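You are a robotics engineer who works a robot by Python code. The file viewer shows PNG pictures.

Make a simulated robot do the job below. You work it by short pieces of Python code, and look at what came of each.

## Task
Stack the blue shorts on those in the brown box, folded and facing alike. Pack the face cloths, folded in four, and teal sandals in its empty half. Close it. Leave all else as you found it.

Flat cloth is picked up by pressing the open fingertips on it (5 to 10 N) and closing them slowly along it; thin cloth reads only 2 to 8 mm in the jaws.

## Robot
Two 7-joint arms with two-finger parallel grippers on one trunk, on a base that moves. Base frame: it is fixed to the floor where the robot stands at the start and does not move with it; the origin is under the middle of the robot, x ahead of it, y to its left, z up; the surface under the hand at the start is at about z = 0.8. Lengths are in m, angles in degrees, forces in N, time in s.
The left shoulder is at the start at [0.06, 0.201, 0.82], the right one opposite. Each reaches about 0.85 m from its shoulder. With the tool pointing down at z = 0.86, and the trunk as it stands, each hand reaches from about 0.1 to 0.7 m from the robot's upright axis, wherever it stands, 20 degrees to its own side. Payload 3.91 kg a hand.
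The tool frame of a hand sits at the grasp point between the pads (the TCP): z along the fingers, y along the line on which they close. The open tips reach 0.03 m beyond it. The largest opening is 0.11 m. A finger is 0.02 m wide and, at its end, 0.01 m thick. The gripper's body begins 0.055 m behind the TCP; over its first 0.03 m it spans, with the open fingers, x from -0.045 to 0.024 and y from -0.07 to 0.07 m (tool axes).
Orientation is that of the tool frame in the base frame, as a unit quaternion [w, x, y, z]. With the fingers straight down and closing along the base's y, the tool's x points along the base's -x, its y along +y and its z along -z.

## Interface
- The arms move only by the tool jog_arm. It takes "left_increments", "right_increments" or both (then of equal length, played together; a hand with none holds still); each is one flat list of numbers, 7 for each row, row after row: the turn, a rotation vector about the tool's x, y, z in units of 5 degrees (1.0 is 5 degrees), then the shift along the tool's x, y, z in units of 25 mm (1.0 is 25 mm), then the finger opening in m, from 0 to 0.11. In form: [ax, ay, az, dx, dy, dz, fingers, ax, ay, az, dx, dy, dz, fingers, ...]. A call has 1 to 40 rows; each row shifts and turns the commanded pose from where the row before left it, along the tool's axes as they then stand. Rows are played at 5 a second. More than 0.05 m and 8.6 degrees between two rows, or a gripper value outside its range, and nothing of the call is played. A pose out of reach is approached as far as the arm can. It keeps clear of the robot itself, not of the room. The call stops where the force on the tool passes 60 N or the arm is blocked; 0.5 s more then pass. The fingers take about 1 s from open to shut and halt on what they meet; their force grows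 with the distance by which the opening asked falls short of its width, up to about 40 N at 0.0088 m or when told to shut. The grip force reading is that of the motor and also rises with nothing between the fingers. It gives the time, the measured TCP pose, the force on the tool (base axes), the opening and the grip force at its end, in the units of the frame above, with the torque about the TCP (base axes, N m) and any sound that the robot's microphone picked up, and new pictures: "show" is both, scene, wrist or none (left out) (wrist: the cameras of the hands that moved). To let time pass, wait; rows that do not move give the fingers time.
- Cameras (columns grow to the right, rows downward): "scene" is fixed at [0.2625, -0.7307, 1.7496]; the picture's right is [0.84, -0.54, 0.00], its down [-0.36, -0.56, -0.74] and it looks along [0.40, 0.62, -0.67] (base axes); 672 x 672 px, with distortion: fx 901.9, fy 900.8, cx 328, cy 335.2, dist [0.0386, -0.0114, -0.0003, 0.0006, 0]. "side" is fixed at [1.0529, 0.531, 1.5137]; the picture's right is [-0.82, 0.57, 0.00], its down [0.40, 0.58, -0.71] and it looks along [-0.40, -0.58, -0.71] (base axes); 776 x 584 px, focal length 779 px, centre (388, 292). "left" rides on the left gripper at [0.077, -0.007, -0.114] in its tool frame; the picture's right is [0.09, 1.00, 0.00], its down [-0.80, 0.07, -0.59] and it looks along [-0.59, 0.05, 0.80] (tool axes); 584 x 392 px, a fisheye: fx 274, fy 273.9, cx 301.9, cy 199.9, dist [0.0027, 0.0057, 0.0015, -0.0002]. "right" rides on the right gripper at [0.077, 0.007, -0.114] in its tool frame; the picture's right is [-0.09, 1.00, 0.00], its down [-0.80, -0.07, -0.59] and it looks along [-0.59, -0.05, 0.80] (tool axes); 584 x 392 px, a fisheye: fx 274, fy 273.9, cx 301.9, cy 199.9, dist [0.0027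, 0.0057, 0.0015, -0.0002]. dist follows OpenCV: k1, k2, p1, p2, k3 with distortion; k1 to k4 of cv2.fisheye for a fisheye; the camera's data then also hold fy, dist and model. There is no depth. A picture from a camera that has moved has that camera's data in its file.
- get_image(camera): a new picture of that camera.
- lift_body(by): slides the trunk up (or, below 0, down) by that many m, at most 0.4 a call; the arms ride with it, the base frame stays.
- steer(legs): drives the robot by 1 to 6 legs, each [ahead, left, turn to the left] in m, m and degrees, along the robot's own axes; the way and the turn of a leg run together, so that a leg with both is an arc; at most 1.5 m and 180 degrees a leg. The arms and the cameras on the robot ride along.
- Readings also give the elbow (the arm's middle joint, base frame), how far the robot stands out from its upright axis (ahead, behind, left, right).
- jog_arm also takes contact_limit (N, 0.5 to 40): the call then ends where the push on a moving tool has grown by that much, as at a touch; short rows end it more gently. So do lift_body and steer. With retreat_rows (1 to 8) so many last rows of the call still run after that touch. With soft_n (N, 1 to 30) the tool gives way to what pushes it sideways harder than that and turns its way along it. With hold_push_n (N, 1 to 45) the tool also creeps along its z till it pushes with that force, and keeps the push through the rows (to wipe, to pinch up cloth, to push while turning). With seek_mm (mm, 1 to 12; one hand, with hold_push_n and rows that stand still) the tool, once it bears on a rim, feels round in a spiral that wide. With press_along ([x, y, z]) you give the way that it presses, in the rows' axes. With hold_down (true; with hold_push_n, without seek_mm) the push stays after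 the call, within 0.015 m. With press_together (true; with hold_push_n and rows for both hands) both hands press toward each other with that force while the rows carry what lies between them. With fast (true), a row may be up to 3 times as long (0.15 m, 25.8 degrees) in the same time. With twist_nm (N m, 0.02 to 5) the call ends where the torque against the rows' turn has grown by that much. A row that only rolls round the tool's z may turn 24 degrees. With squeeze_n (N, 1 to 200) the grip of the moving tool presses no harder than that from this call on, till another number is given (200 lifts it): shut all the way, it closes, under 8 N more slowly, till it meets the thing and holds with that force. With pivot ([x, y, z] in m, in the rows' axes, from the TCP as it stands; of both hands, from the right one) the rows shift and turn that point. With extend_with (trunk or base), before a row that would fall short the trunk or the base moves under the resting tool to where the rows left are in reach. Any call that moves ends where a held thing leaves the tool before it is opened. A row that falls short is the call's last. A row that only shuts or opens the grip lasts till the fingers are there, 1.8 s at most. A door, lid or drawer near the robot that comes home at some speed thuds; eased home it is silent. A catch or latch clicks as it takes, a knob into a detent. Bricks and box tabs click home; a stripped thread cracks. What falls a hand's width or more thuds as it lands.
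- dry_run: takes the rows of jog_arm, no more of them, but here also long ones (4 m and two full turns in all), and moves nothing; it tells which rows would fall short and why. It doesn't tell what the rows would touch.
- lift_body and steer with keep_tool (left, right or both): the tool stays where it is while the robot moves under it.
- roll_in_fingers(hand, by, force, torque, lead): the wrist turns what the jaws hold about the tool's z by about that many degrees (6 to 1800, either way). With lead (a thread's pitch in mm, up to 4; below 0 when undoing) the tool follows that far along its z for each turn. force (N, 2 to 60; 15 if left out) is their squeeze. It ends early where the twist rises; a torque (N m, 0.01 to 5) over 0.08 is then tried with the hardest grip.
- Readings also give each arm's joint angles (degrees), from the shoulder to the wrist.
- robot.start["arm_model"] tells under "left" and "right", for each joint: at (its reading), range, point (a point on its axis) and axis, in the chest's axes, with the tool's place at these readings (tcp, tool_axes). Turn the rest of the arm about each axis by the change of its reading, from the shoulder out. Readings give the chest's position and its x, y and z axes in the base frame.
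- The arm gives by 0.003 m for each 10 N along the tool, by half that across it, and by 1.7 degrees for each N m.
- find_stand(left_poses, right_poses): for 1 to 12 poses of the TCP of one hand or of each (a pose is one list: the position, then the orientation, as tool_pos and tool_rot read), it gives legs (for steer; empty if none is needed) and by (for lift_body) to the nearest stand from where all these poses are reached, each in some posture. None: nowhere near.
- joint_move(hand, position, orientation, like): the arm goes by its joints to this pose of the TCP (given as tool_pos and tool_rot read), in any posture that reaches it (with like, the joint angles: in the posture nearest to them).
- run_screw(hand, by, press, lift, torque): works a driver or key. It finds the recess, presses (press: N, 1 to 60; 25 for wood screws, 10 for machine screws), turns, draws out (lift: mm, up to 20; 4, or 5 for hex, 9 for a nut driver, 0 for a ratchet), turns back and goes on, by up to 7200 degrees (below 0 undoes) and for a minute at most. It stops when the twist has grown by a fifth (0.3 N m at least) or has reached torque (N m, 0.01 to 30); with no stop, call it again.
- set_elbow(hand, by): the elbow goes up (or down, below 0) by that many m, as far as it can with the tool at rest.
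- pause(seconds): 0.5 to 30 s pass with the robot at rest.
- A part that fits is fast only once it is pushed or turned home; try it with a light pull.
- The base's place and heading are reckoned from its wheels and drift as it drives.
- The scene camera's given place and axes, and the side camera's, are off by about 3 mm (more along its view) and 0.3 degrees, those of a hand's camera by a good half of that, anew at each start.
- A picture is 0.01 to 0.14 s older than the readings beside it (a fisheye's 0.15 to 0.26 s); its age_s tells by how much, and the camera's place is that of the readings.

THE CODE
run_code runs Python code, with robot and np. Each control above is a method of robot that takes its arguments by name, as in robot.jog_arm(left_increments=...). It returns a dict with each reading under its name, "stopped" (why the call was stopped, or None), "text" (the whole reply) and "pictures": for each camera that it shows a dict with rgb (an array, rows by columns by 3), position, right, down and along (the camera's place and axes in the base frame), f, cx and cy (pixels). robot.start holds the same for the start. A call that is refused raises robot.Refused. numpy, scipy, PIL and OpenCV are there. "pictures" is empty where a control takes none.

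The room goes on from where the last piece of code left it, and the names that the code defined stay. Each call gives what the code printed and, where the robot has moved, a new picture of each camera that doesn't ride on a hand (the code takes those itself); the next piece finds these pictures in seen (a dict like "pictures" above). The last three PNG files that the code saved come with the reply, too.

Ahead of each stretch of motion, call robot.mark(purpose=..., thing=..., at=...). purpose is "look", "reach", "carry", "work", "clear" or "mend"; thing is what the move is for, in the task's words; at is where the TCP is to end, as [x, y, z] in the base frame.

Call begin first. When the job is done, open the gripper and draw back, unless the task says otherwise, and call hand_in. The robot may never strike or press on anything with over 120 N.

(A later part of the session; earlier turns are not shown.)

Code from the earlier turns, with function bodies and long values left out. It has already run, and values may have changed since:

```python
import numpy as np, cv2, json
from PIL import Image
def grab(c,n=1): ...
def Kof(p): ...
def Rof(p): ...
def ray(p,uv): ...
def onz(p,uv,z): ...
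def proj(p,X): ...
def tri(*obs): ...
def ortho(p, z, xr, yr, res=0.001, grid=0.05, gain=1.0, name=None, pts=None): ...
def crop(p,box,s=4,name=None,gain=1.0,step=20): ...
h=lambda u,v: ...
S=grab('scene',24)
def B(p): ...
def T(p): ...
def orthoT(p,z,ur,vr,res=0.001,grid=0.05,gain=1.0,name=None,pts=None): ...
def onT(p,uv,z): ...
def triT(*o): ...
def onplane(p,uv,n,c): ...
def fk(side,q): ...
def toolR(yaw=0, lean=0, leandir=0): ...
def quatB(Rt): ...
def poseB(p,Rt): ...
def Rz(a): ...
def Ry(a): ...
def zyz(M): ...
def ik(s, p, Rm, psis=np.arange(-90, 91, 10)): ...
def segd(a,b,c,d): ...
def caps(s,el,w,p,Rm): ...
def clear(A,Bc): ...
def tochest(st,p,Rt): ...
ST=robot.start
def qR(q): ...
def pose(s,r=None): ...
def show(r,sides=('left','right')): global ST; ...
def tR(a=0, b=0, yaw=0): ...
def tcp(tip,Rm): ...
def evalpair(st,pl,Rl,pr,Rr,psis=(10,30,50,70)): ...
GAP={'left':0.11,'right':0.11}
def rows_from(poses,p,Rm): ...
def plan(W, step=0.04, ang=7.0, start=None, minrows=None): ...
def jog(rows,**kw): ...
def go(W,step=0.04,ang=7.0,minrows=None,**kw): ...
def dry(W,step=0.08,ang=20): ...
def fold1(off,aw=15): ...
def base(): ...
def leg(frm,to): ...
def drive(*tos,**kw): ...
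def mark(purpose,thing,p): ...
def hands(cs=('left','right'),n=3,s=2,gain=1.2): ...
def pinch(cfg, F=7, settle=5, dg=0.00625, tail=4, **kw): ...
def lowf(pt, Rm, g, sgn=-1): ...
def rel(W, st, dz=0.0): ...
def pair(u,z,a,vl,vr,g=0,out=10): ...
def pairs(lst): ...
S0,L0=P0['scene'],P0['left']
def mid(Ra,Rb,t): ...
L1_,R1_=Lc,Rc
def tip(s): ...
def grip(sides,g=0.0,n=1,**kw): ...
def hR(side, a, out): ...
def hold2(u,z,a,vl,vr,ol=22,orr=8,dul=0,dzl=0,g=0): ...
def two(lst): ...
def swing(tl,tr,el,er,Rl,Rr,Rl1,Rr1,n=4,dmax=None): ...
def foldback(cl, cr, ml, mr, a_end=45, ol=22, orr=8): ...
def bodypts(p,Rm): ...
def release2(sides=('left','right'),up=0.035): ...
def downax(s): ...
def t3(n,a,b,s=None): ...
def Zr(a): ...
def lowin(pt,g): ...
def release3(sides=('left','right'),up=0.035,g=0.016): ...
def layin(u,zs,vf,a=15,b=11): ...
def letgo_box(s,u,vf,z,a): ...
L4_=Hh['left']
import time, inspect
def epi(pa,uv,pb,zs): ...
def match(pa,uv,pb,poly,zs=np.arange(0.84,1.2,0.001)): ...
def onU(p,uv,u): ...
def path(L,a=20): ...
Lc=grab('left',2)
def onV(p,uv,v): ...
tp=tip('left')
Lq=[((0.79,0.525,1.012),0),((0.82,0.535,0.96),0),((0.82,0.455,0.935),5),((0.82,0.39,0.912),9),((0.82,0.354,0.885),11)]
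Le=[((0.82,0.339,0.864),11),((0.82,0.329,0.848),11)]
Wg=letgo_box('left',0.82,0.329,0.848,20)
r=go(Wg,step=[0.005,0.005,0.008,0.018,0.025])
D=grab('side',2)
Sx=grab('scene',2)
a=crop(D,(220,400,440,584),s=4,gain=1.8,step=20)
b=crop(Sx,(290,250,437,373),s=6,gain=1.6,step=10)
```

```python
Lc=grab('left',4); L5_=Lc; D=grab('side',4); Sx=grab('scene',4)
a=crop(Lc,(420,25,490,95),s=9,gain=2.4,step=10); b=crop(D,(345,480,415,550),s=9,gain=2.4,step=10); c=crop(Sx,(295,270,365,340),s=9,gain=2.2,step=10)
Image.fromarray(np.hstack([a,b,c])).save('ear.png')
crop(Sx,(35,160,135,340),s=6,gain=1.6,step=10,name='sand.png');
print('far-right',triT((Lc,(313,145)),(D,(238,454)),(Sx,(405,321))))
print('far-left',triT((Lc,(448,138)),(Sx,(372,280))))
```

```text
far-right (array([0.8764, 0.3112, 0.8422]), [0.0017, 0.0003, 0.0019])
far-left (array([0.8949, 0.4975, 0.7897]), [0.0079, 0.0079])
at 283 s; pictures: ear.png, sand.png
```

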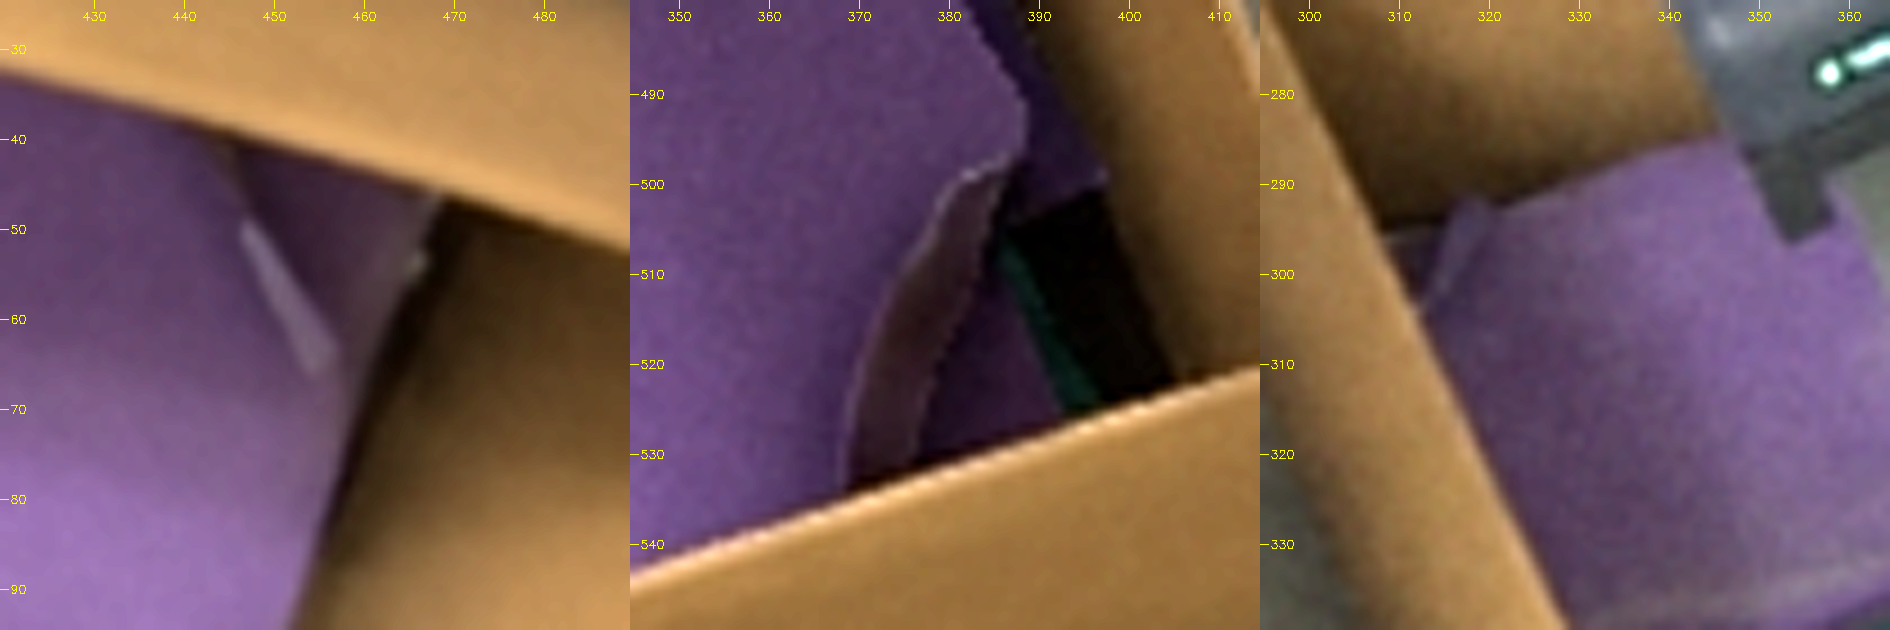

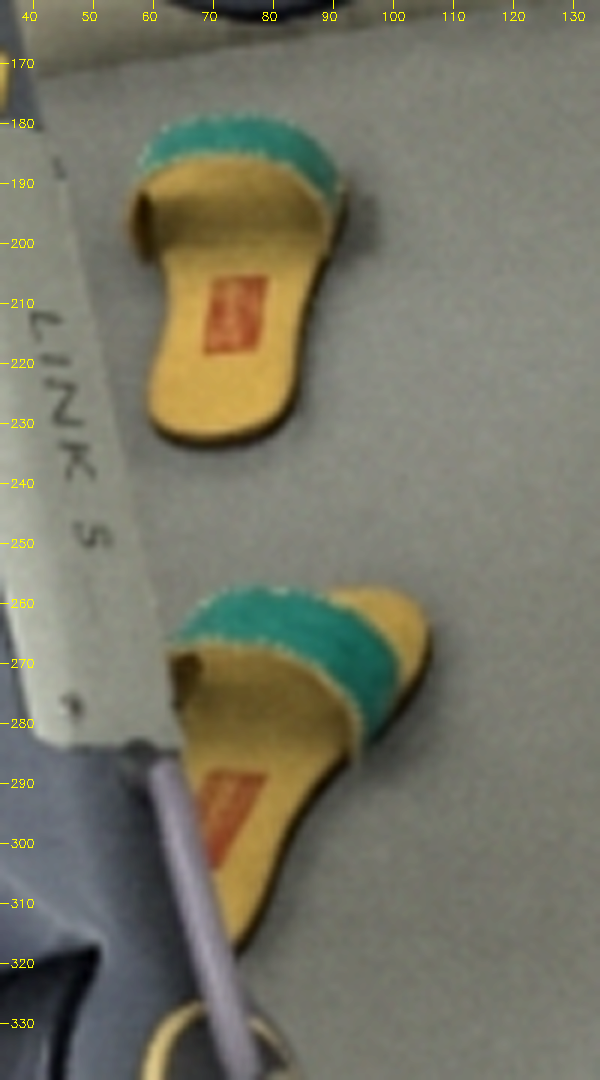

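```python
print('tip',triT((Lc,(446.5,49.5)),(D,(374,511))),triT((Lc,(446.5,49.5)),(Sx,(317,292))),triT((D,(374,511)),(Sx,(317,292))))
print('end',triT((Lc,(456,66)),(Sx,(321,293))))
for z in (0.82,0.83,0.84,0.85):
    P=onT(D,(388,495),z); print(z,P,proj(Lc,B(P)).round(0),proj(Sx,B(P)).round(0))
for z in (0.82,0.83,0.84,0.85):
    P=onT(Lc,(457,68),z); print(z,P,proj(D,B(P)).round(0),proj(Sx,B(P)).round(0))
for z in (0.82,0.83,0.84,0.85):
    P=onT(Lc,(446.5,49.5),z); print(z,P,proj(D,B(P)).round(0),proj(Sx,B(P)).round(0))
orthoT(Lc,0.889,(0.70,1.02),(-0.06,0.52),0.0005,0.02,1.6,'rim.png');
orthoT(Lc,0.83,(0.70,1.02),(0.20,0.52),0.0004,0.02,1.6,'floor.png');
```

```text
tip (array([0.7639, 0.4129, 0.8299]), [0.0022, 0.0022]) (array([0.7537, 0.3854, 0.8713]), [0.0069, 0.0069]) (array([0.7696, 0.4196, 0.845 ]), [0.0011, 0.0011])
end (array([0.7808, 0.4366, 0.8246]), [0.0027, 0.0027])
0.82 [0.7451 0.3947 0.82  ] [[429.  23.]] [[307. 317.]]
0.83 [0.7472 0.4002 0.83  ] [[439.  31.]] [[307. 310.]]
0.84 [0.7492 0.4057 0.84  ] [[450.  40.]] [[307. 302.]]
0.85 [0.7512 0.4113 0.85  ] [[460.  50.]] [[307. 295.]]
0.82 [0.7818 0.441  0.82  ] [[368. 548.]] [[320. 295.]]
0.83 [0.7772 0.4327 0.83  ] [[370. 533.]] [[318. 294.]]
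0.84 [0.7727 0.4244 0.84  ] [[371. 519.]] [[317. 292.]]
0.85 [0.7681 0.4161 0.85  ] [[373. 505.]] [[316. 291.]]
0.82 [0.7656 0.4209 0.82  ] [[377. 524.]] [[314. 304.]]
0.83 [0.7619 0.4136 0.83  ] [[378. 511.]] [[313. 303.]]
0.84 [0.7581 0.4063 0.84  ] [[379. 498.]] [[312. 301.]]
0.85 [0.7543 0.399  0.85  ] [[381. 485.]] [[311. 299.]]
at 283 s; pictures: rim.png, floor.png
```

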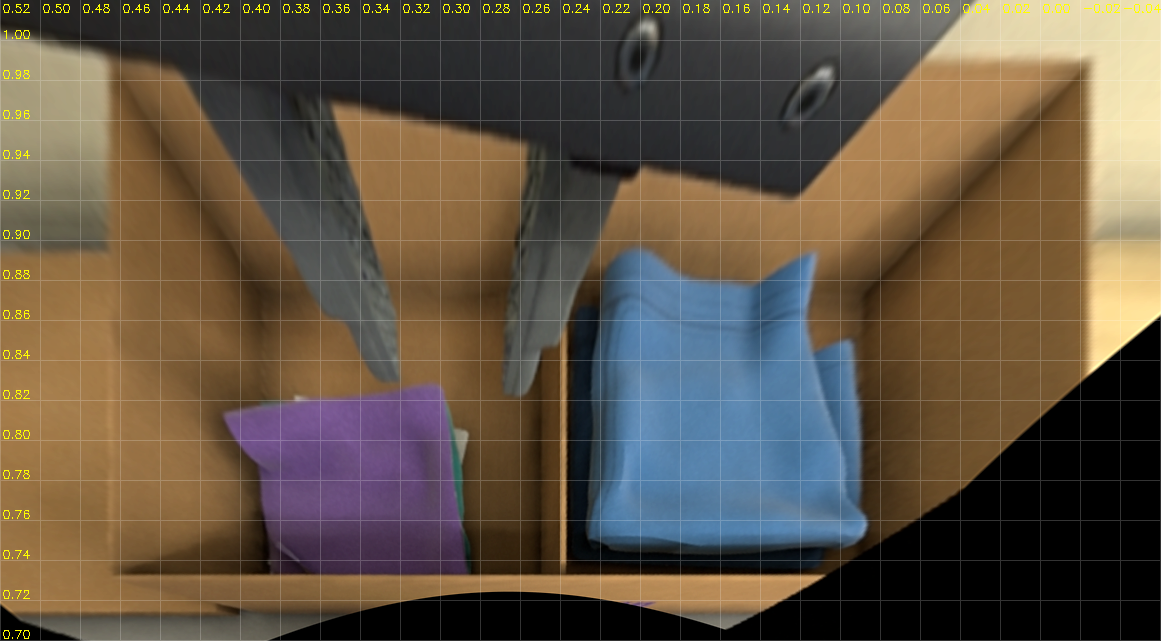

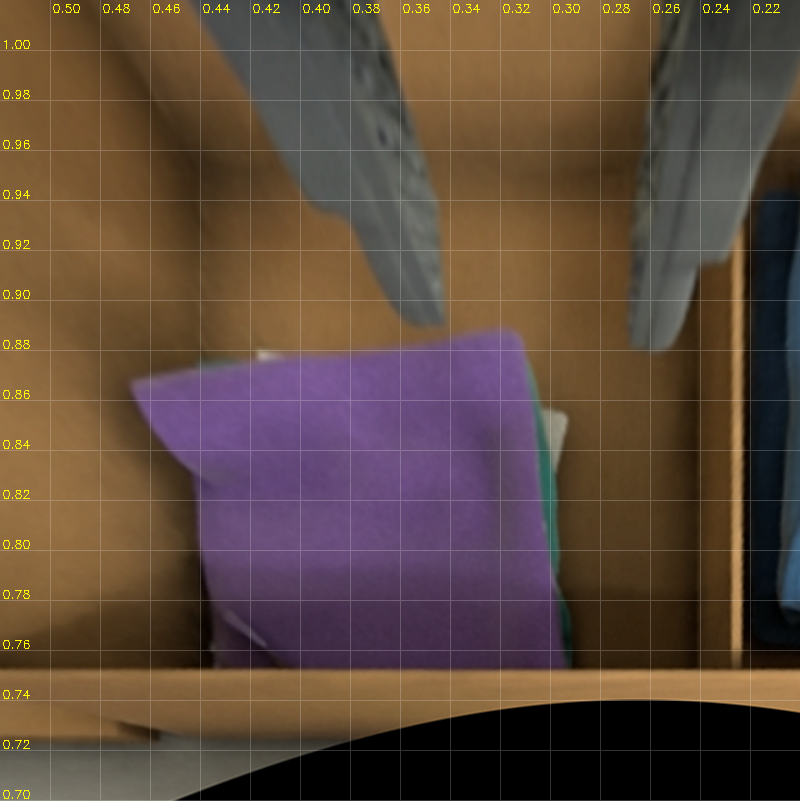

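```python
R0=tR(0,0,0)
Wm={'left':[(tcp((0.80,0.375,0.895),tR(10,2)),tR(10,2),0.004),(tcp((0.791,0.405,0.845),tR(3,0)),tR(3,0),0.0),(tcp((0.775,0.420,0.8345),R0),R0,0),(tcp((0.758,0.434,0.829),R0),R0,0),(tcp((0.757,0.435,0.822),R0),R0,0)]}
r=dry(Wm)
if 'every row' in r['text']:
    mark('mend','standing corner of the purple face cloth',Wm['left'][-1][0])
    r=go({'left':Wm['left'][:2]},step=[0.025,0.015]); 
    Lc=grab('left',3); D=grab('side',3)
    a=crop(Lc,(230,60,400,200),s=5,gain=2.2,step=10); b=crop(D,(270,430,440,570),s=5,gain=2.2,step=10)
    Image.fromarray(np.hstack([a,b])).save('ear.png')
```

```text
3 rows: every row is in reach
t=285.0 stopped=None
 left: p=[0.7893 0.4059 0.8745] z=[ 0.05  0.   -1.  ] y=[-0.  1.  0.] F=[ 0.1 -0.2 -0.3] gap=0.0 gf=30.7 q=[-10.9, 87.6, 3.0, 23.6, -24.6, 71.2, 19.4] el=[0.49 0.5  1.17]
 base T=[0.102 0.364] hd=-0.4 chest z=1.1308
left joints allow a turn about the tool's z of: [190.0, -160.0] |stops so far: 1
at 285 s; pictures: scene, side, ear.png
```

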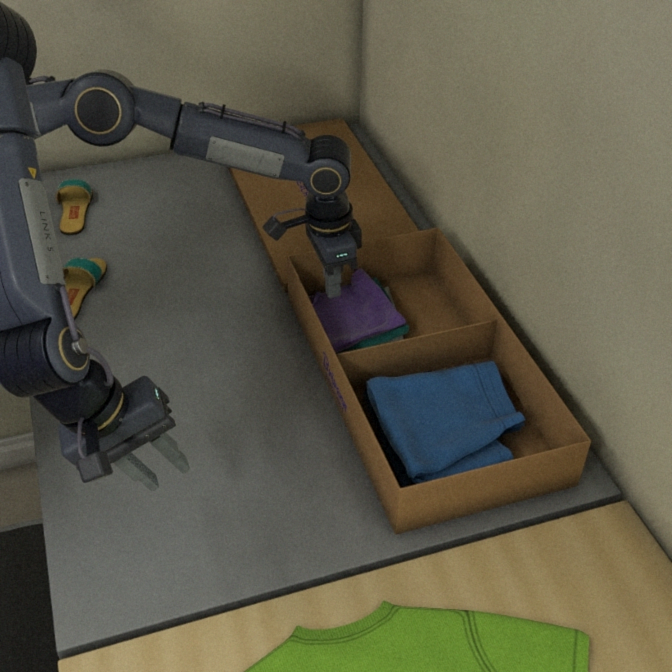

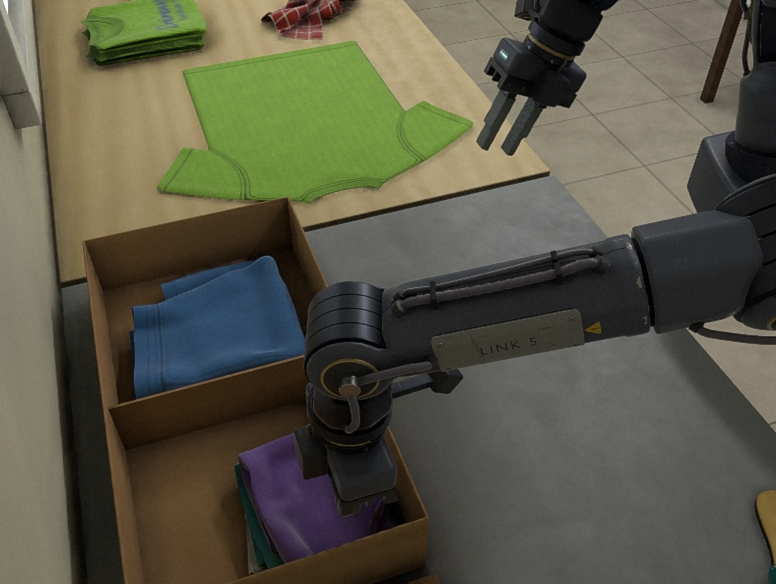

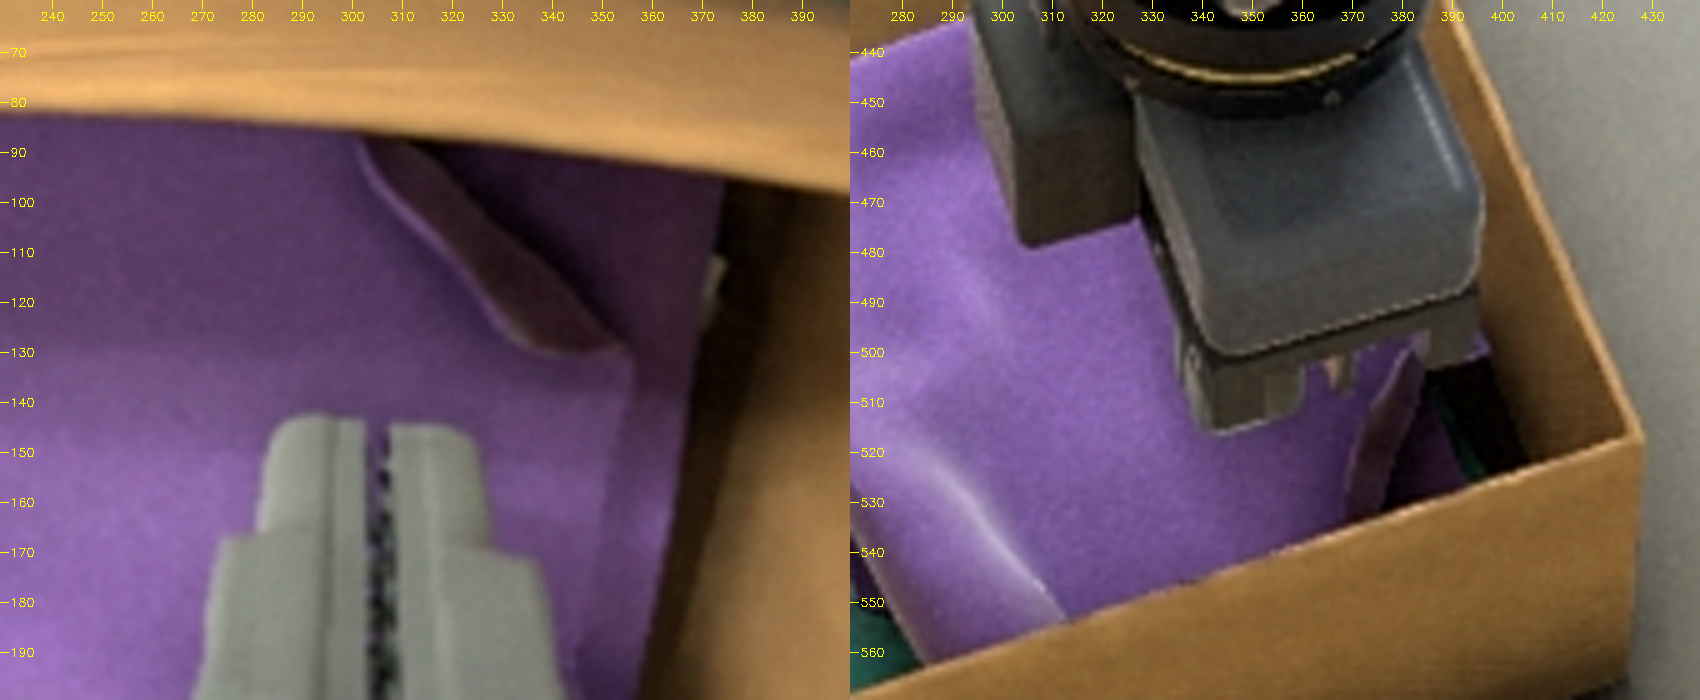

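```python
print('tip',triT((Lc,(332,127)),(L5_,(454.5,66))),triT((Lc,(332,127)),(D,(368.5,530))))
print('white',triT((Lc,(374,111)),(L5_,(466,53))))
print('foot',triT((Lc,(355,131)),(L5_,(457,68))))
for z in (0.815,0.82,0.825,0.83,0.835):
    P=onT(Lc,(330,105),z); print(z,P,proj(D,B(P)).round(0),proj(L5_,B(P)).round(0), onT(Lc,(332,127),z+0.01), proj(D,B(onT(Lc,(332,127),z+0.01))).round(0))
```

```text
tip (array([0.7702, 0.4207, 0.8399]), [0.0011, 0.0011]) (array([0.7765, 0.424 , 0.8213]), [0.0007, 0.0007])
white (array([0.7675, 0.4528, 0.8085]), [0.0006, 0.0006])
foot (array([0.7794, 0.439 , 0.8218]), [0.0014, 0.0014])
0.815 [0.7643 0.421  0.815 ] [[379. 526.]] [[445.  46.]] [0.7755 0.423  0.825 ] [[368. 527.]]
0.82 [0.7626 0.4203 0.82  ] [[380. 523.]] [[447.  47.]] [0.7733 0.4222 0.83  ] [[370. 522.]]
0.825 [0.7609 0.4197 0.825 ] [[382. 519.]] [[450.  47.]] [0.7712 0.4214 0.835 ] [[372. 518.]]
0.83 [0.7592 0.419  0.83  ] [[383. 515.]] [[453.  48.]] [0.769  0.4207 0.84  ] [[374. 514.]]
0.835 [0.7574 0.4183 0.835 ] [[384. 511.]] [[455.  49.]] [0.7668 0.4199 0.845 ] [[376. 510.]]
at 285 s; pictures: none, as the robot has not moved
```

```python
Wm={'left':[(tcp((0.783,0.411,0.8325),R0),R0,0),(tcp((0.756,0.434,0.828),R0),R0,0),(tcp((0.755,0.435,0.816),R0),R0,0)]}
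r=go(Wm,step=[0.008,0.009,0.005]); print(T(r['left_ft_force']))
Wu={'left':[(tcp((0.756,0.434,0.85),R0),R0,0.0),(tcp((0.758,0.436,0.915),R0),R0,0.01)]}
mark('clear','purple face cloth',Wu['left'][-1][0])
r=go(Wu,step=[0.015,0.03])
Lc=grab('left',3); D=grab('side',3); Sx=grab('scene',3)
a=crop(Lc,(200,40,370,180),s=5,gain=2.2,step=10); b=crop(Sx,(270,240,440,380),s=5,gain=2.0,step=10)
Image.fromarray(np.hstack([a,b])).save('ear.png')
```

```text
t=287.1 stopped=None
 left: p=[0.7549 0.435  0.8465] z=[ 0. -0. -1.] y=[-0.  1. -0.] F=[ 0.1 -0.3  0.8] gap=0.0 gf=31.0 q=[-7.8, 81.3, 2.2, 40.9, -24.7, 62.7, 21.0] el=[0.49 0.54 1.19]
 base T=[0.102 0.364] hd=-0.4 chest z=1.1308
left joints allow a turn about the tool's z of: [200.0, -160.0] |stops so far: 1
[ 0.0756 -0.2903  0.8   ]
t=288.6 stopped=None
 left: p=[0.7587 0.4356 0.9449] z=[-0. -0. -1.] y=[ 0.  1. -0.] F=[ 0.3 -0.   0.1] gap=0.01 gf=0.1 q=[-9.9, 72.5, 4.9, 41.0, -25.5, 72.6, 20.9] el=[0.48 0.54 1.25]
 base T=[0.102 0.364] hd=-0.4 chest z=1.1302
left joints allow a turn about the tool's z of: [200.0, -160.0] |stops so far: 1
at 289 s; pictures: scene, side, ear.png
```

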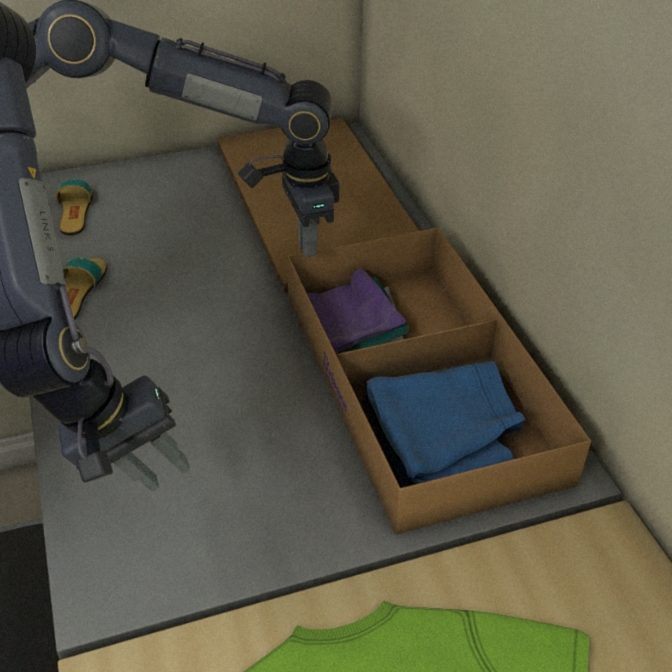

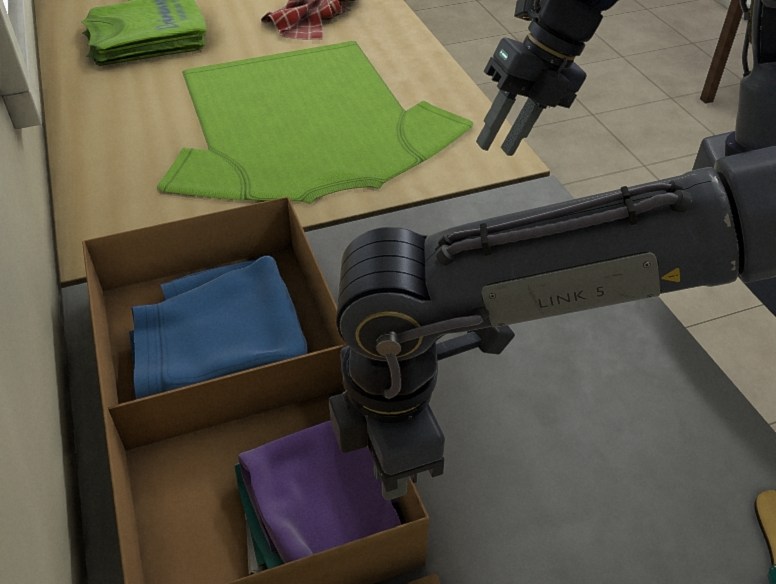

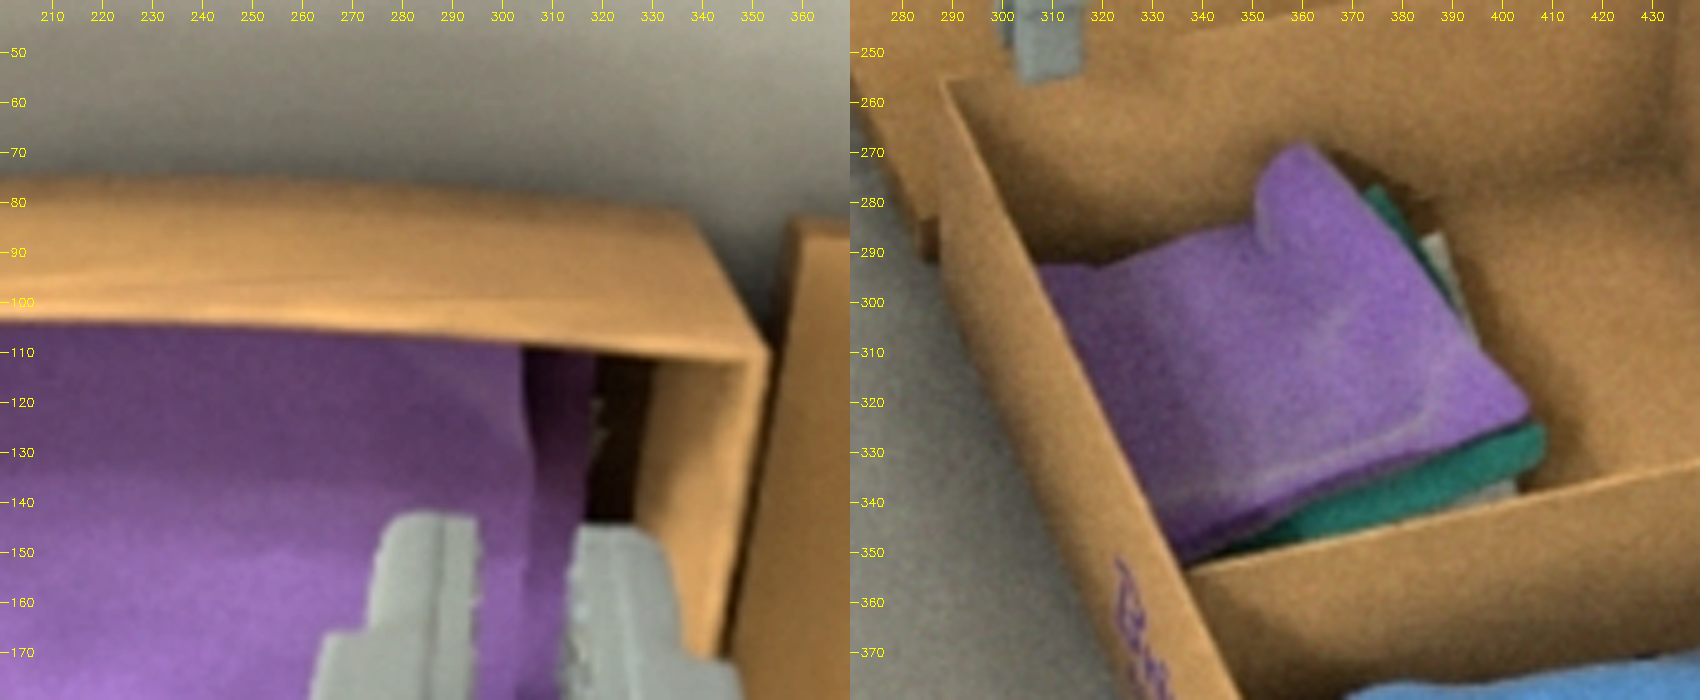

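```python
Lk=grab('left',4); Rk=grab('right',4); Sx=grab('scene',4); D=grab('side',4)
Image.fromarray(np.vstack([np.clip(Lk['rgb']*1.4,0,255).astype(np.uint8),np.clip(Rk['rgb']*1.4,0,255).astype(np.uint8)])).save('hh.png')
pics={k:v for k,v in globals().items() if isinstance(v,dict) and 'rgb' in v and 'position' in v}
for k,v in pics.items():
    q=proj(v,B(np.array((0.425,0.62,0.81)))) [0]; q2=proj(v,B(np.array((0.425,0.86,0.81))))[0]
    print(k,v['rgb'].shape,T(np.array(v['position'])).round(2),q.round(0),q2.round(0))
orthoT(S,0.808,(0.32,0.52),(0.46,0.98),0.0004,0.02,1.4,'so.png');
orthoT(D,0.803,(0.70,1.02),(0.2,0.5),0.0004,0.02,1.6,'do.png');
```

```text
S (672, 672, 3) [ 0.44 -0.64  1.75] [ 84. 277.] [ 68. 201.]
D (584, 776, 3) [0.89 0.78 1.51] [801. 600.] [1035.  913.]
L (392, 584, 3) [0.33 0.3  1.17] [464. 167.] [532. 205.]
R_ (392, 584, 3) [ 0.36 -0.1   1.1 ] [611. 187.] [636. 201.]
D1 (584, 776, 3) [0.89 0.78 1.51] [801. 600.] [1035.  913.]
Dsh (584, 776, 3) [0.89 0.78 1.31] [902. 484.] [1255.  858.]
Lc (392, 584, 3) [0.68 0.43 1.06] [ 518. -143.] [637. -39.]
Rc (392, 584, 3) [0.38 0.12 0.95] [361. 344.] [351. 368.]
Sx (672, 672, 3) [ 0.44 -0.64  1.75] [ 84. 277.] [ 68. 201.]
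S0 (672, 672, 3) [ 0.44 -0.64  1.75] [ 84. 277.] [ 68. 201.]
L0 (392, 584, 3) [0.33 0.3  1.17] [464. 167.] [532. 205.]
L1_ (392, 584, 3) [0.5  0.64 1.11] [267. -34.] [481. -55.]
R1_ (392, 584, 3) [0.54 0.32 1.1 ] [473. 126.] [495. 206.]
L2_ (392, 584, 3) [0.52 0.69 1.11] [240. -55.] [462. -17.]
L3_ (392, 584, 3) [0.69 0.42 1.08] [467. 296.] [417. 395.]
L4_ (392, 584, 3) [0.7  0.83 0.98] [635.  53.] [517. 221.]
L5_ (392, 584, 3) [0.69 0.27 1.03] [ 666. -143.] [712. -34.]
Lk (392, 584, 3) [0.68 0.43 1.06] [ 518. -143.] [637. -39.]
Rk (392, 584, 3) [ 0.41 -0.04  1.07] [364. 355.] [356. 380.]
at 289 s; pictures: hh.png, so.png, do.png
```

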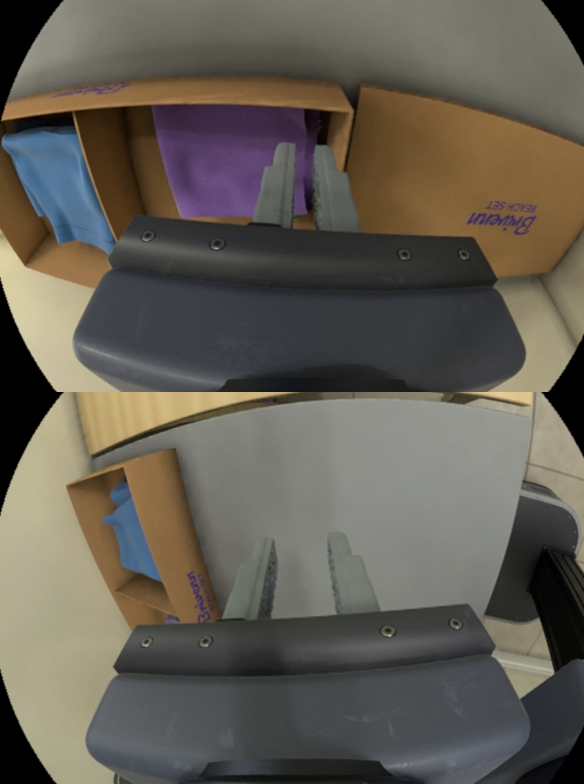

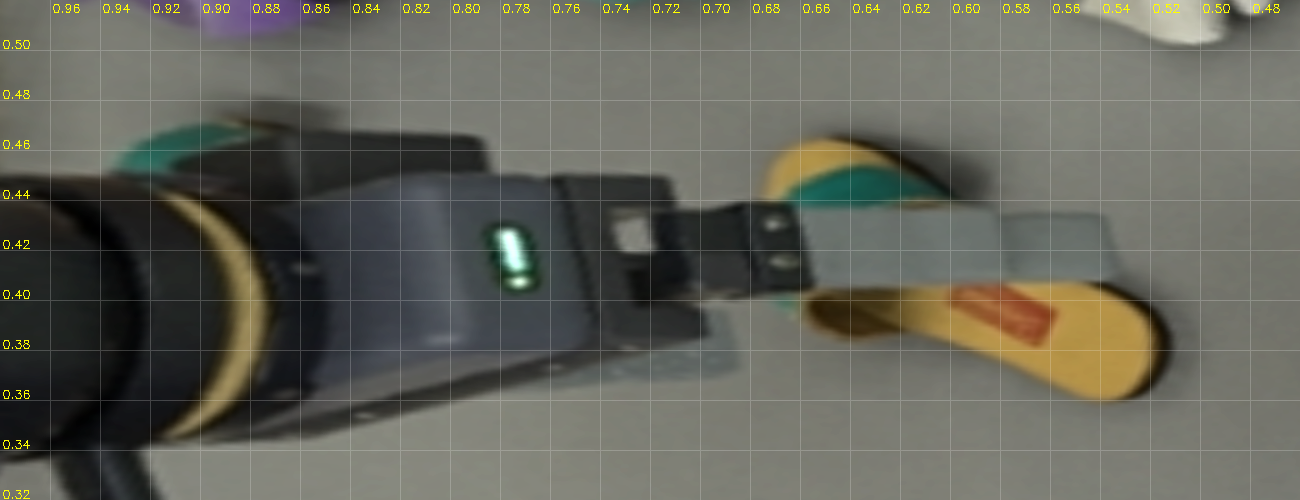

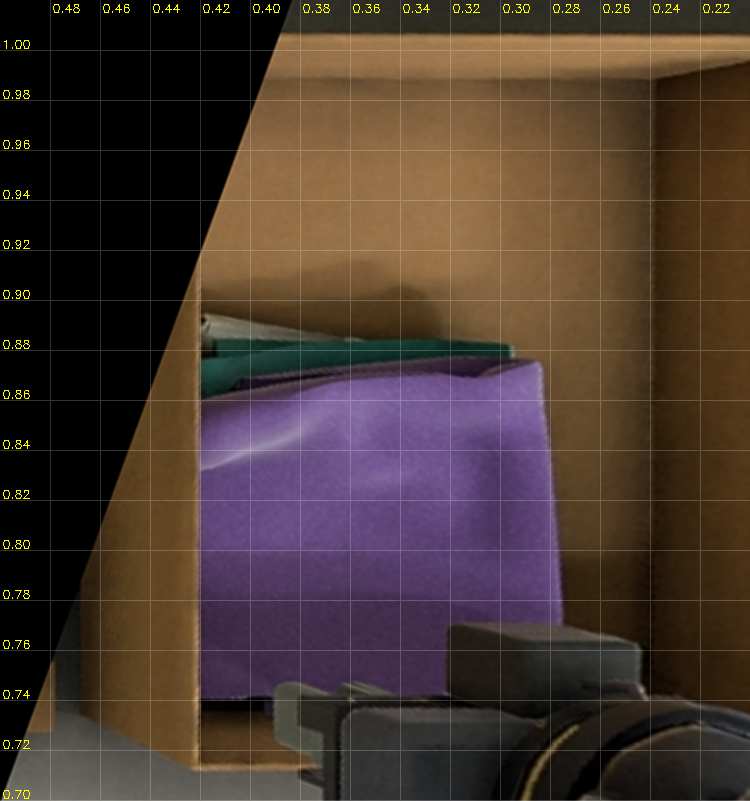

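```python
ims=[]
for p in (Sx,R1_,L0,L4_):
    ims.append(orthoT(p,0.808,(0.33,0.50),(0.48,0.96),0.0004,0.02,1.5,'t.png'))
print([type(i) for i in ims])
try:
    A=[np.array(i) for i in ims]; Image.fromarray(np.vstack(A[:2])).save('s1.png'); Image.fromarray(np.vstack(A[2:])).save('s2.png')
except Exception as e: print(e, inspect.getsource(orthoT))
```

```text
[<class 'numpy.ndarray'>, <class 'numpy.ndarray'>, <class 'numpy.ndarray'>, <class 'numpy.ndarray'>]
at 289 s; pictures: t.png, s1.png, s2.png
```

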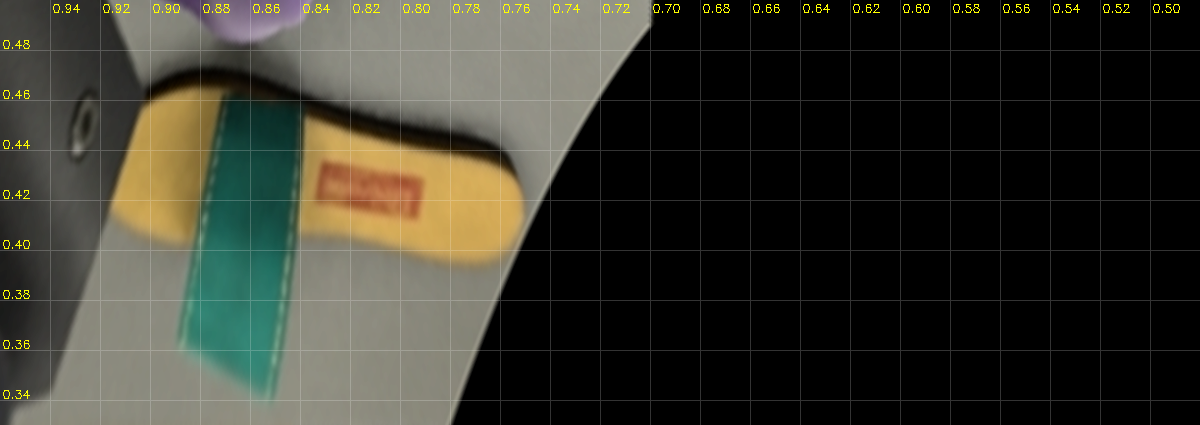

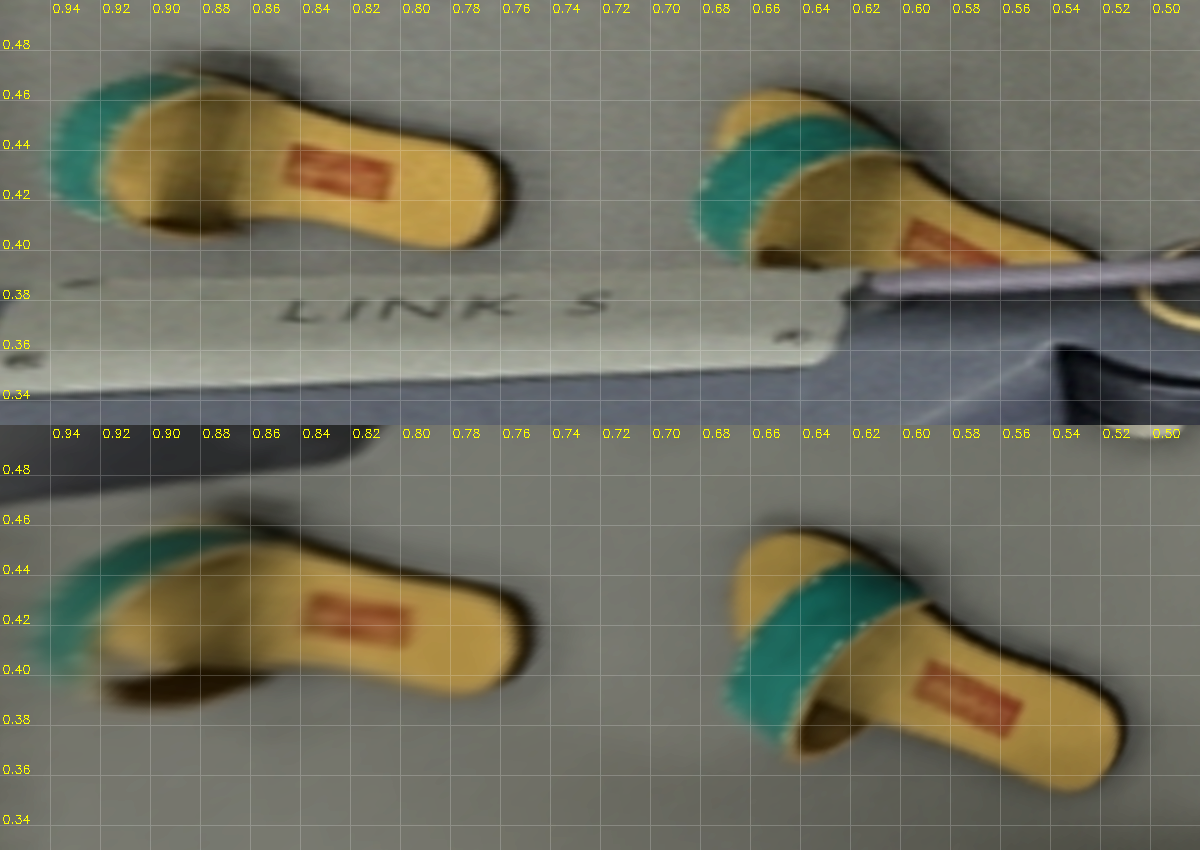

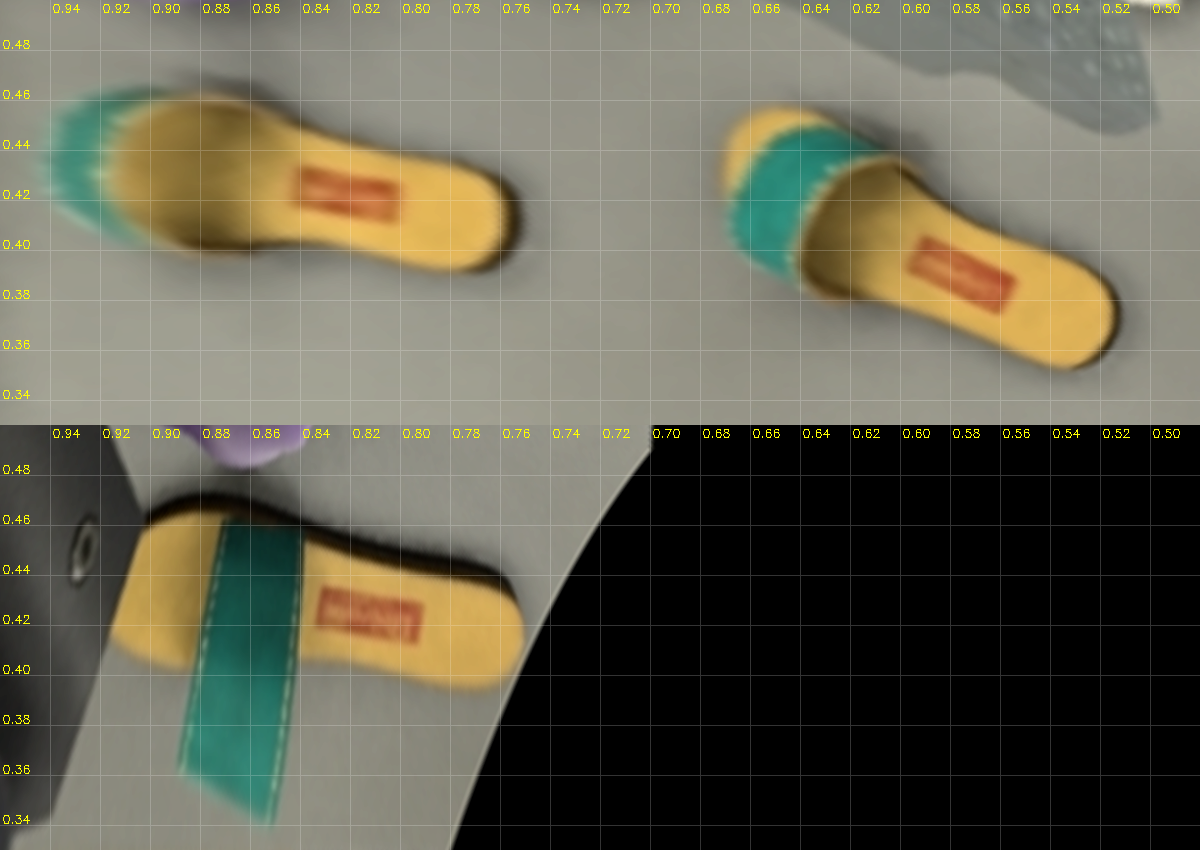

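```python
from scipy.optimize import minimize
from scipy.spatial import cKDTree
from matplotlib.path import Path as MP
```

```text
Traceback (most recent call last):
  File "code111", line 3, in <module>
    from matplotlib.path import Path as MP
ModuleNotFoundError: No module named 'matplotlib'
at 289 s; pictures: none, as the robot has not moved
```

```python
from scipy.optimize import minimize
prof=np.array([(0,0.006),(0.005,0.015),(0.012,0.020),(0.022,0.022),(0.04,0.0215),(0.06,0.020),(0.075,0.021),(0.09,0.026),(0.105,0.031),(0.12,0.0325),(0.135,0.031),(0.15,0.025),(0.16,0.017),(0.166,0.006)])
ss=np.linspace(0,0.166,22); hw=np.interp(ss,prof[:,0],prof[:,1])
OUT=np.vstack([np.c_[ss,hw],np.c_[ss[::-1],-hw[::-1]]])-[0.107,0]     # origin at the strap's middle, x toward the toe
def place(x): c,s=np.cos(x[2]),np.sin(x[2]); return OUT@np.array([[c,s],[-s,c]])+x[:2]
STK=np.array([(0.73,0.293),(0.80,0.298),(0.883,0.298),(0.885,0.36),(0.894,0.425),(0.894,0.47),(0.73,0.47)])
def sd(P,poly):
    a=poly; b=np.roll(poly,-1,0); d=b-a; w=P[:,None]-a[None]; t=np.clip((w*d).sum(2)/(d*d).sum(1),0,1); dist=np.linalg.norm(w-t[...,None]*d,axis=2).min(1)
    cr=((a[None,:,1]>P[:,None,1])!=(b[None,:,1]>P[:,None,1]))&(P[:,None,0]<a[None,:,0]+(P[:,None,1]-a[None,:,1])*d[None,:,0]/np.where(d[None,:,1]==0,1e-9,d[None,:,1]))
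    return np.where(cr.sum(1)%2==1,-dist,dist)
def cl1(P): return min(P[:,0].min()-0.736,0.988-P[:,0].max(),P[:,1].min()-0.243,0.462-P[:,1].max(),sd(P,STK).min(),sd(STK[2:3],P).min())
def clr(x):
    A,Bq=place(x[:3]),place(x[3:]); return min(cl1(A),cl1(Bq),sd(A,Bq).min(),sd(Bq,A).min())
starts={'L toe far':[0.95,0.40,90,0.90,0.277,0],'L toe near':[0.95,0.40,90,0.81,0.272,180],'head-toe':[0.955,0.40,90,0.91,0.30,-100],'head-toe2':[0.925,0.40,90,0.955,0.30,-90],'same':[0.955,0.40,90,0.91,0.33,70],'same-':[0.955,0.33,-90,0.905,0.29,-110]}
res={}; ims=[]
rng=np.random.default_rng(0)
for k,x0 in starts.items():
    x0=np.array(x0,float); x0[[2,5]]=np.radians(x0[[2,5]]); best=None
    sc=np.array([0.01,0.01,0.1]*2)
    for it in range(4):
        z0=(best.x if best is not None else np.zeros(6))+(rng.normal(size=6)*0.3 if it else 0)
        o=minimize(lambda z:-clr(x0+z*sc),z0,method='Nelder-Mead',options=dict(maxfev=500,initial_simplex=z0+np.vstack([np.zeros(6),np.eye(6)*0.6])))
        if best is None or o.fun<best.fun: best=o
    x=x0+best.x*sc; res[k]=x; print(k,round(-best.fun,4),x[:2].round(3),np.degrees(x[2]).round(),x[3:5].round(3),np.degrees(x[5]).round())
    im=np.full((300,260,3),255,np.uint8); f=lambda P:np.c_[(0.48-P[:,1])*1000,(1.01-P[:,0])*1000].astype(np.int32)
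    cv2.polylines(im,[f(np.array([(0.736,0.243),(0.988,0.243),(0.988,0.462),(0.736,0.462)]))],True,(0,0,0)); cv2.fillPoly(im,[f(STK)],(160,100,200))
    for xx in (x[:3],x[3:]): cv2.fillPoly(im,[f(place(xx))],(220,170,60))
    cv2.putText(im,k,(5,14),0,0.45,(0,0,0)); ims.append(im)
Image.fromarray(np.hstack(ims)).save('pack.png')
```

```text
L toe far 0.0007 [0.953 0.402] 99.0 [0.906 0.275] 6.0
L toe near -0.0048 [0.95  0.403] 87.0 [0.819 0.271] 184.0
head-toe -0.0008 [0.958 0.403] 96.0 [0.917 0.302] -85.0
head-toe2 -0.0022 [0.922 0.405] 84.0 [0.959 0.302] -96.0
same -0.004 [0.961 0.407] 96.0 [0.912 0.346] 82.0
same- -0.0031 [0.958 0.358] -86.0 [0.911 0.3  ] -87.0
at 289 s; pictures: pack.png
```

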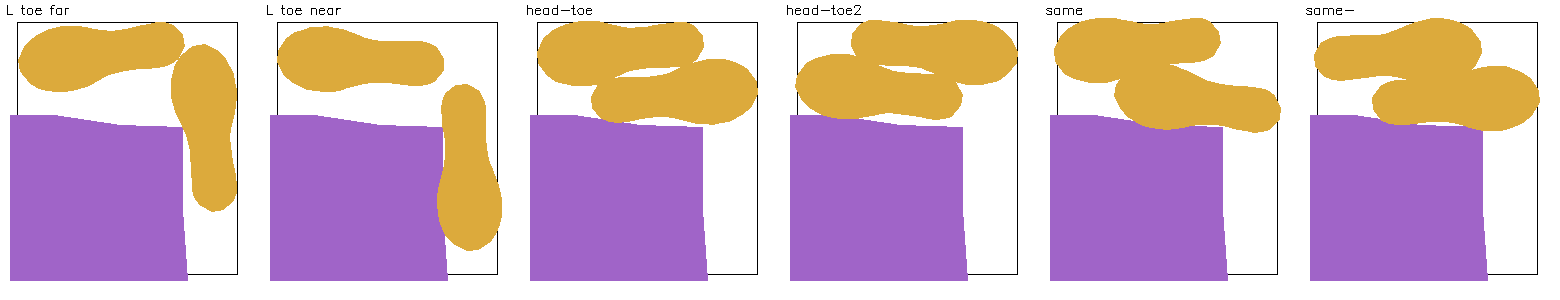

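```python
crop(Rk,(470,70,584,300),s=5,gain=2.5,step=10,name='col.png')
print(ST['text'])
for z in (0.1,0.15,0.2,0.25,0.3):
    print(z,[onT(Rk,uv,z) for uv in ((543,157),(530,183),(486,222),(560,100))])
```

```text
time: 288.6
left_tool_pos: [0.844, 0.2303, 0.9449]
left_tool_rot: [-0.001, 0.128, 0.992, -0.001]
left_ft_force: [0.3, -0.1, 0.1]
left_moment: [0.01, 0.05, 0.0]
left_finger_gap: 0.01
left_finger_force: 0.1
left_joint angles: [-9.9, 72.5, 4.9, 41.0, -25.5, 72.6, 20.9]
left_elbow: [0.6, 0.405, 1.245]
right_tool_pos: [0.4552, -0.078, 0.97]
right_tool_rot: [0.132, -0.598, 0.772, -0.17]
right_ft_force: [-0.1, 0.4, -0.2]
right_moment: [-0.08, -0.03, 0.0]
right_finger_gap: 0.03
right_finger_force: 0.1
right_joint angles: [-41.1, 55.7, -90.4, 135.8, -83.0, -51.1, -21.7]
right_elbow: [0.424, 0.164, 1.372]
left joints allow a turn about the tool's z of: [200.0, -160.0]
trunk travel left (down, up): [-0.575, 0.015]
robot x, y, heading: [0.1905, 0.3264, -15.0]
stands out: [0.71, 0.29, 0.29, 0.42]
chest position: [0.19, 0.3234, 1.1302]
chest axes: [[0.966, -0.2584, -0.0025], [0.2584, 0.966, 0.0002], [0.0024, -0.0009, 1.0]]
stops so far: 1
0.1 [array([-0.0787,  0.3436,  0.1   ]), array([-0.0633,  0.4615,  0.1   ]), array([0.0612, 0.6889, 0.1   ]), array([-0.0814,  0.1216,  0.1   ])]
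0.15 [array([-0.0537,  0.324 ,  0.15  ]), array([-0.0391,  0.4358,  0.15  ]), array([0.0789, 0.6515, 0.15  ]), array([-0.0563,  0.1134,  0.15  ])]
0.2 [array([-0.0287,  0.3043,  0.2   ]), array([-0.0149,  0.4101,  0.2   ]), array([0.0967, 0.614 , 0.2   ]), array([-0.0311,  0.1052,  0.2   ])]
0.25 [array([-0.0037,  0.2847,  0.25  ]), array([0.0093, 0.3843, 0.25  ]), array([0.1145, 0.5766, 0.25  ]), array([-0.006,  0.097,  0.25 ])]
0.3 [array([0.0213, 0.265 , 0.3   ]), array([0.0335, 0.3586, 0.3   ]), array([0.1323, 0.5391, 0.3   ]), array([0.0191, 0.0888, 0.3   ])]
at 289 s; pictures: col.png
```

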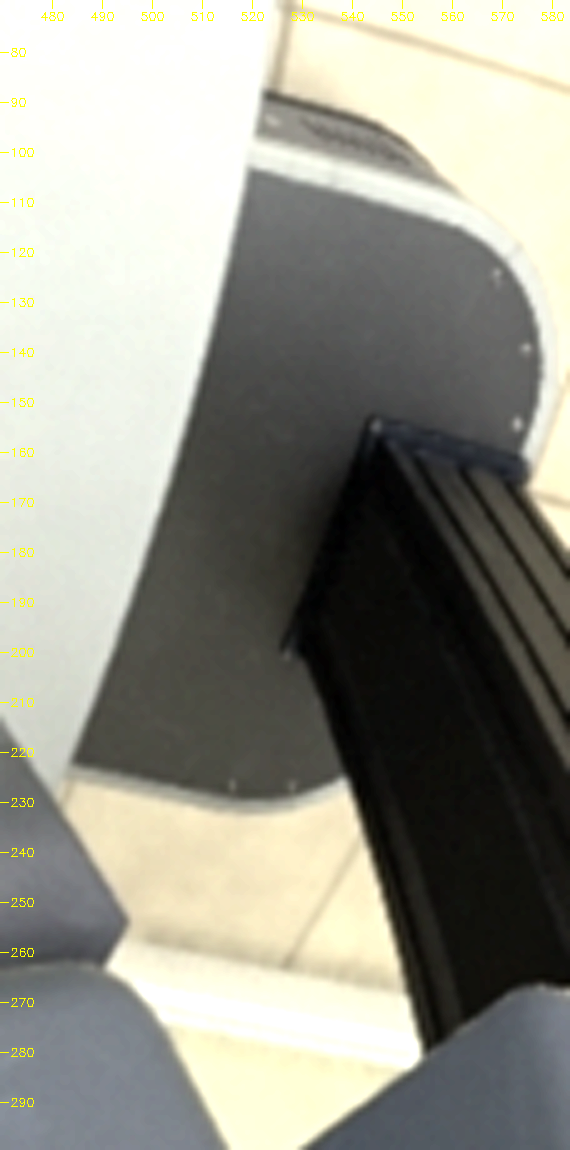

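```python
def sR(axis_deg,a): return Zr(axis_deg-90)@tR(a,0,0)
R1s=sR(65,20); g1=np.array([0.4217,0.6097,0.824])
pre=g1-R1s[:,2]*0.055
W={'left':[(tcp((0.62,0.52,0.935),mid(R0,R1s,0.45)),mid(R0,R1s,0.45),0.04),(tcp(pre,R1s),R1s,0.056)]}
r=dry({'left':W['left']+[(tcp(g1,R1s),R1s,0.056)]})
if 'every row' in r['text']:
    mark('reach','teal sandal',tcp(g1,R1s))
    r=go(W,step=[0.04,0.035],ang=7); 
    La=grab('left',3); crop(La,(150,0,470,260),s=4,gain=1.4,step=20,name='l.png')
    orthoT(La,0.807,(0.33,0.50),(0.49,0.70),0.00025,0.01,1.5,'o.png');
```

```text
6 rows: every row is in reach
t=292.4 stopped=None
 left: p=[0.3957 0.622  0.9042] z=[ 0.31 -0.14 -0.94] y=[0.42 0.91 0.  ] F=[-0.   0.5  0.9] gap=0.057 gf=0.0 q=[-6.6, 31.1, -40.2, 145.5, -54.6, -21.1, 2.6] el=[0.33 0.64 1.41]
 base T=[0.102 0.364] hd=-0.4 chest z=1.1306
left joints allow a turn about the tool's z of: [210.0, -320.0] |stops so far: 1
at 292 s; pictures: scene, side, l.png, o.png
```

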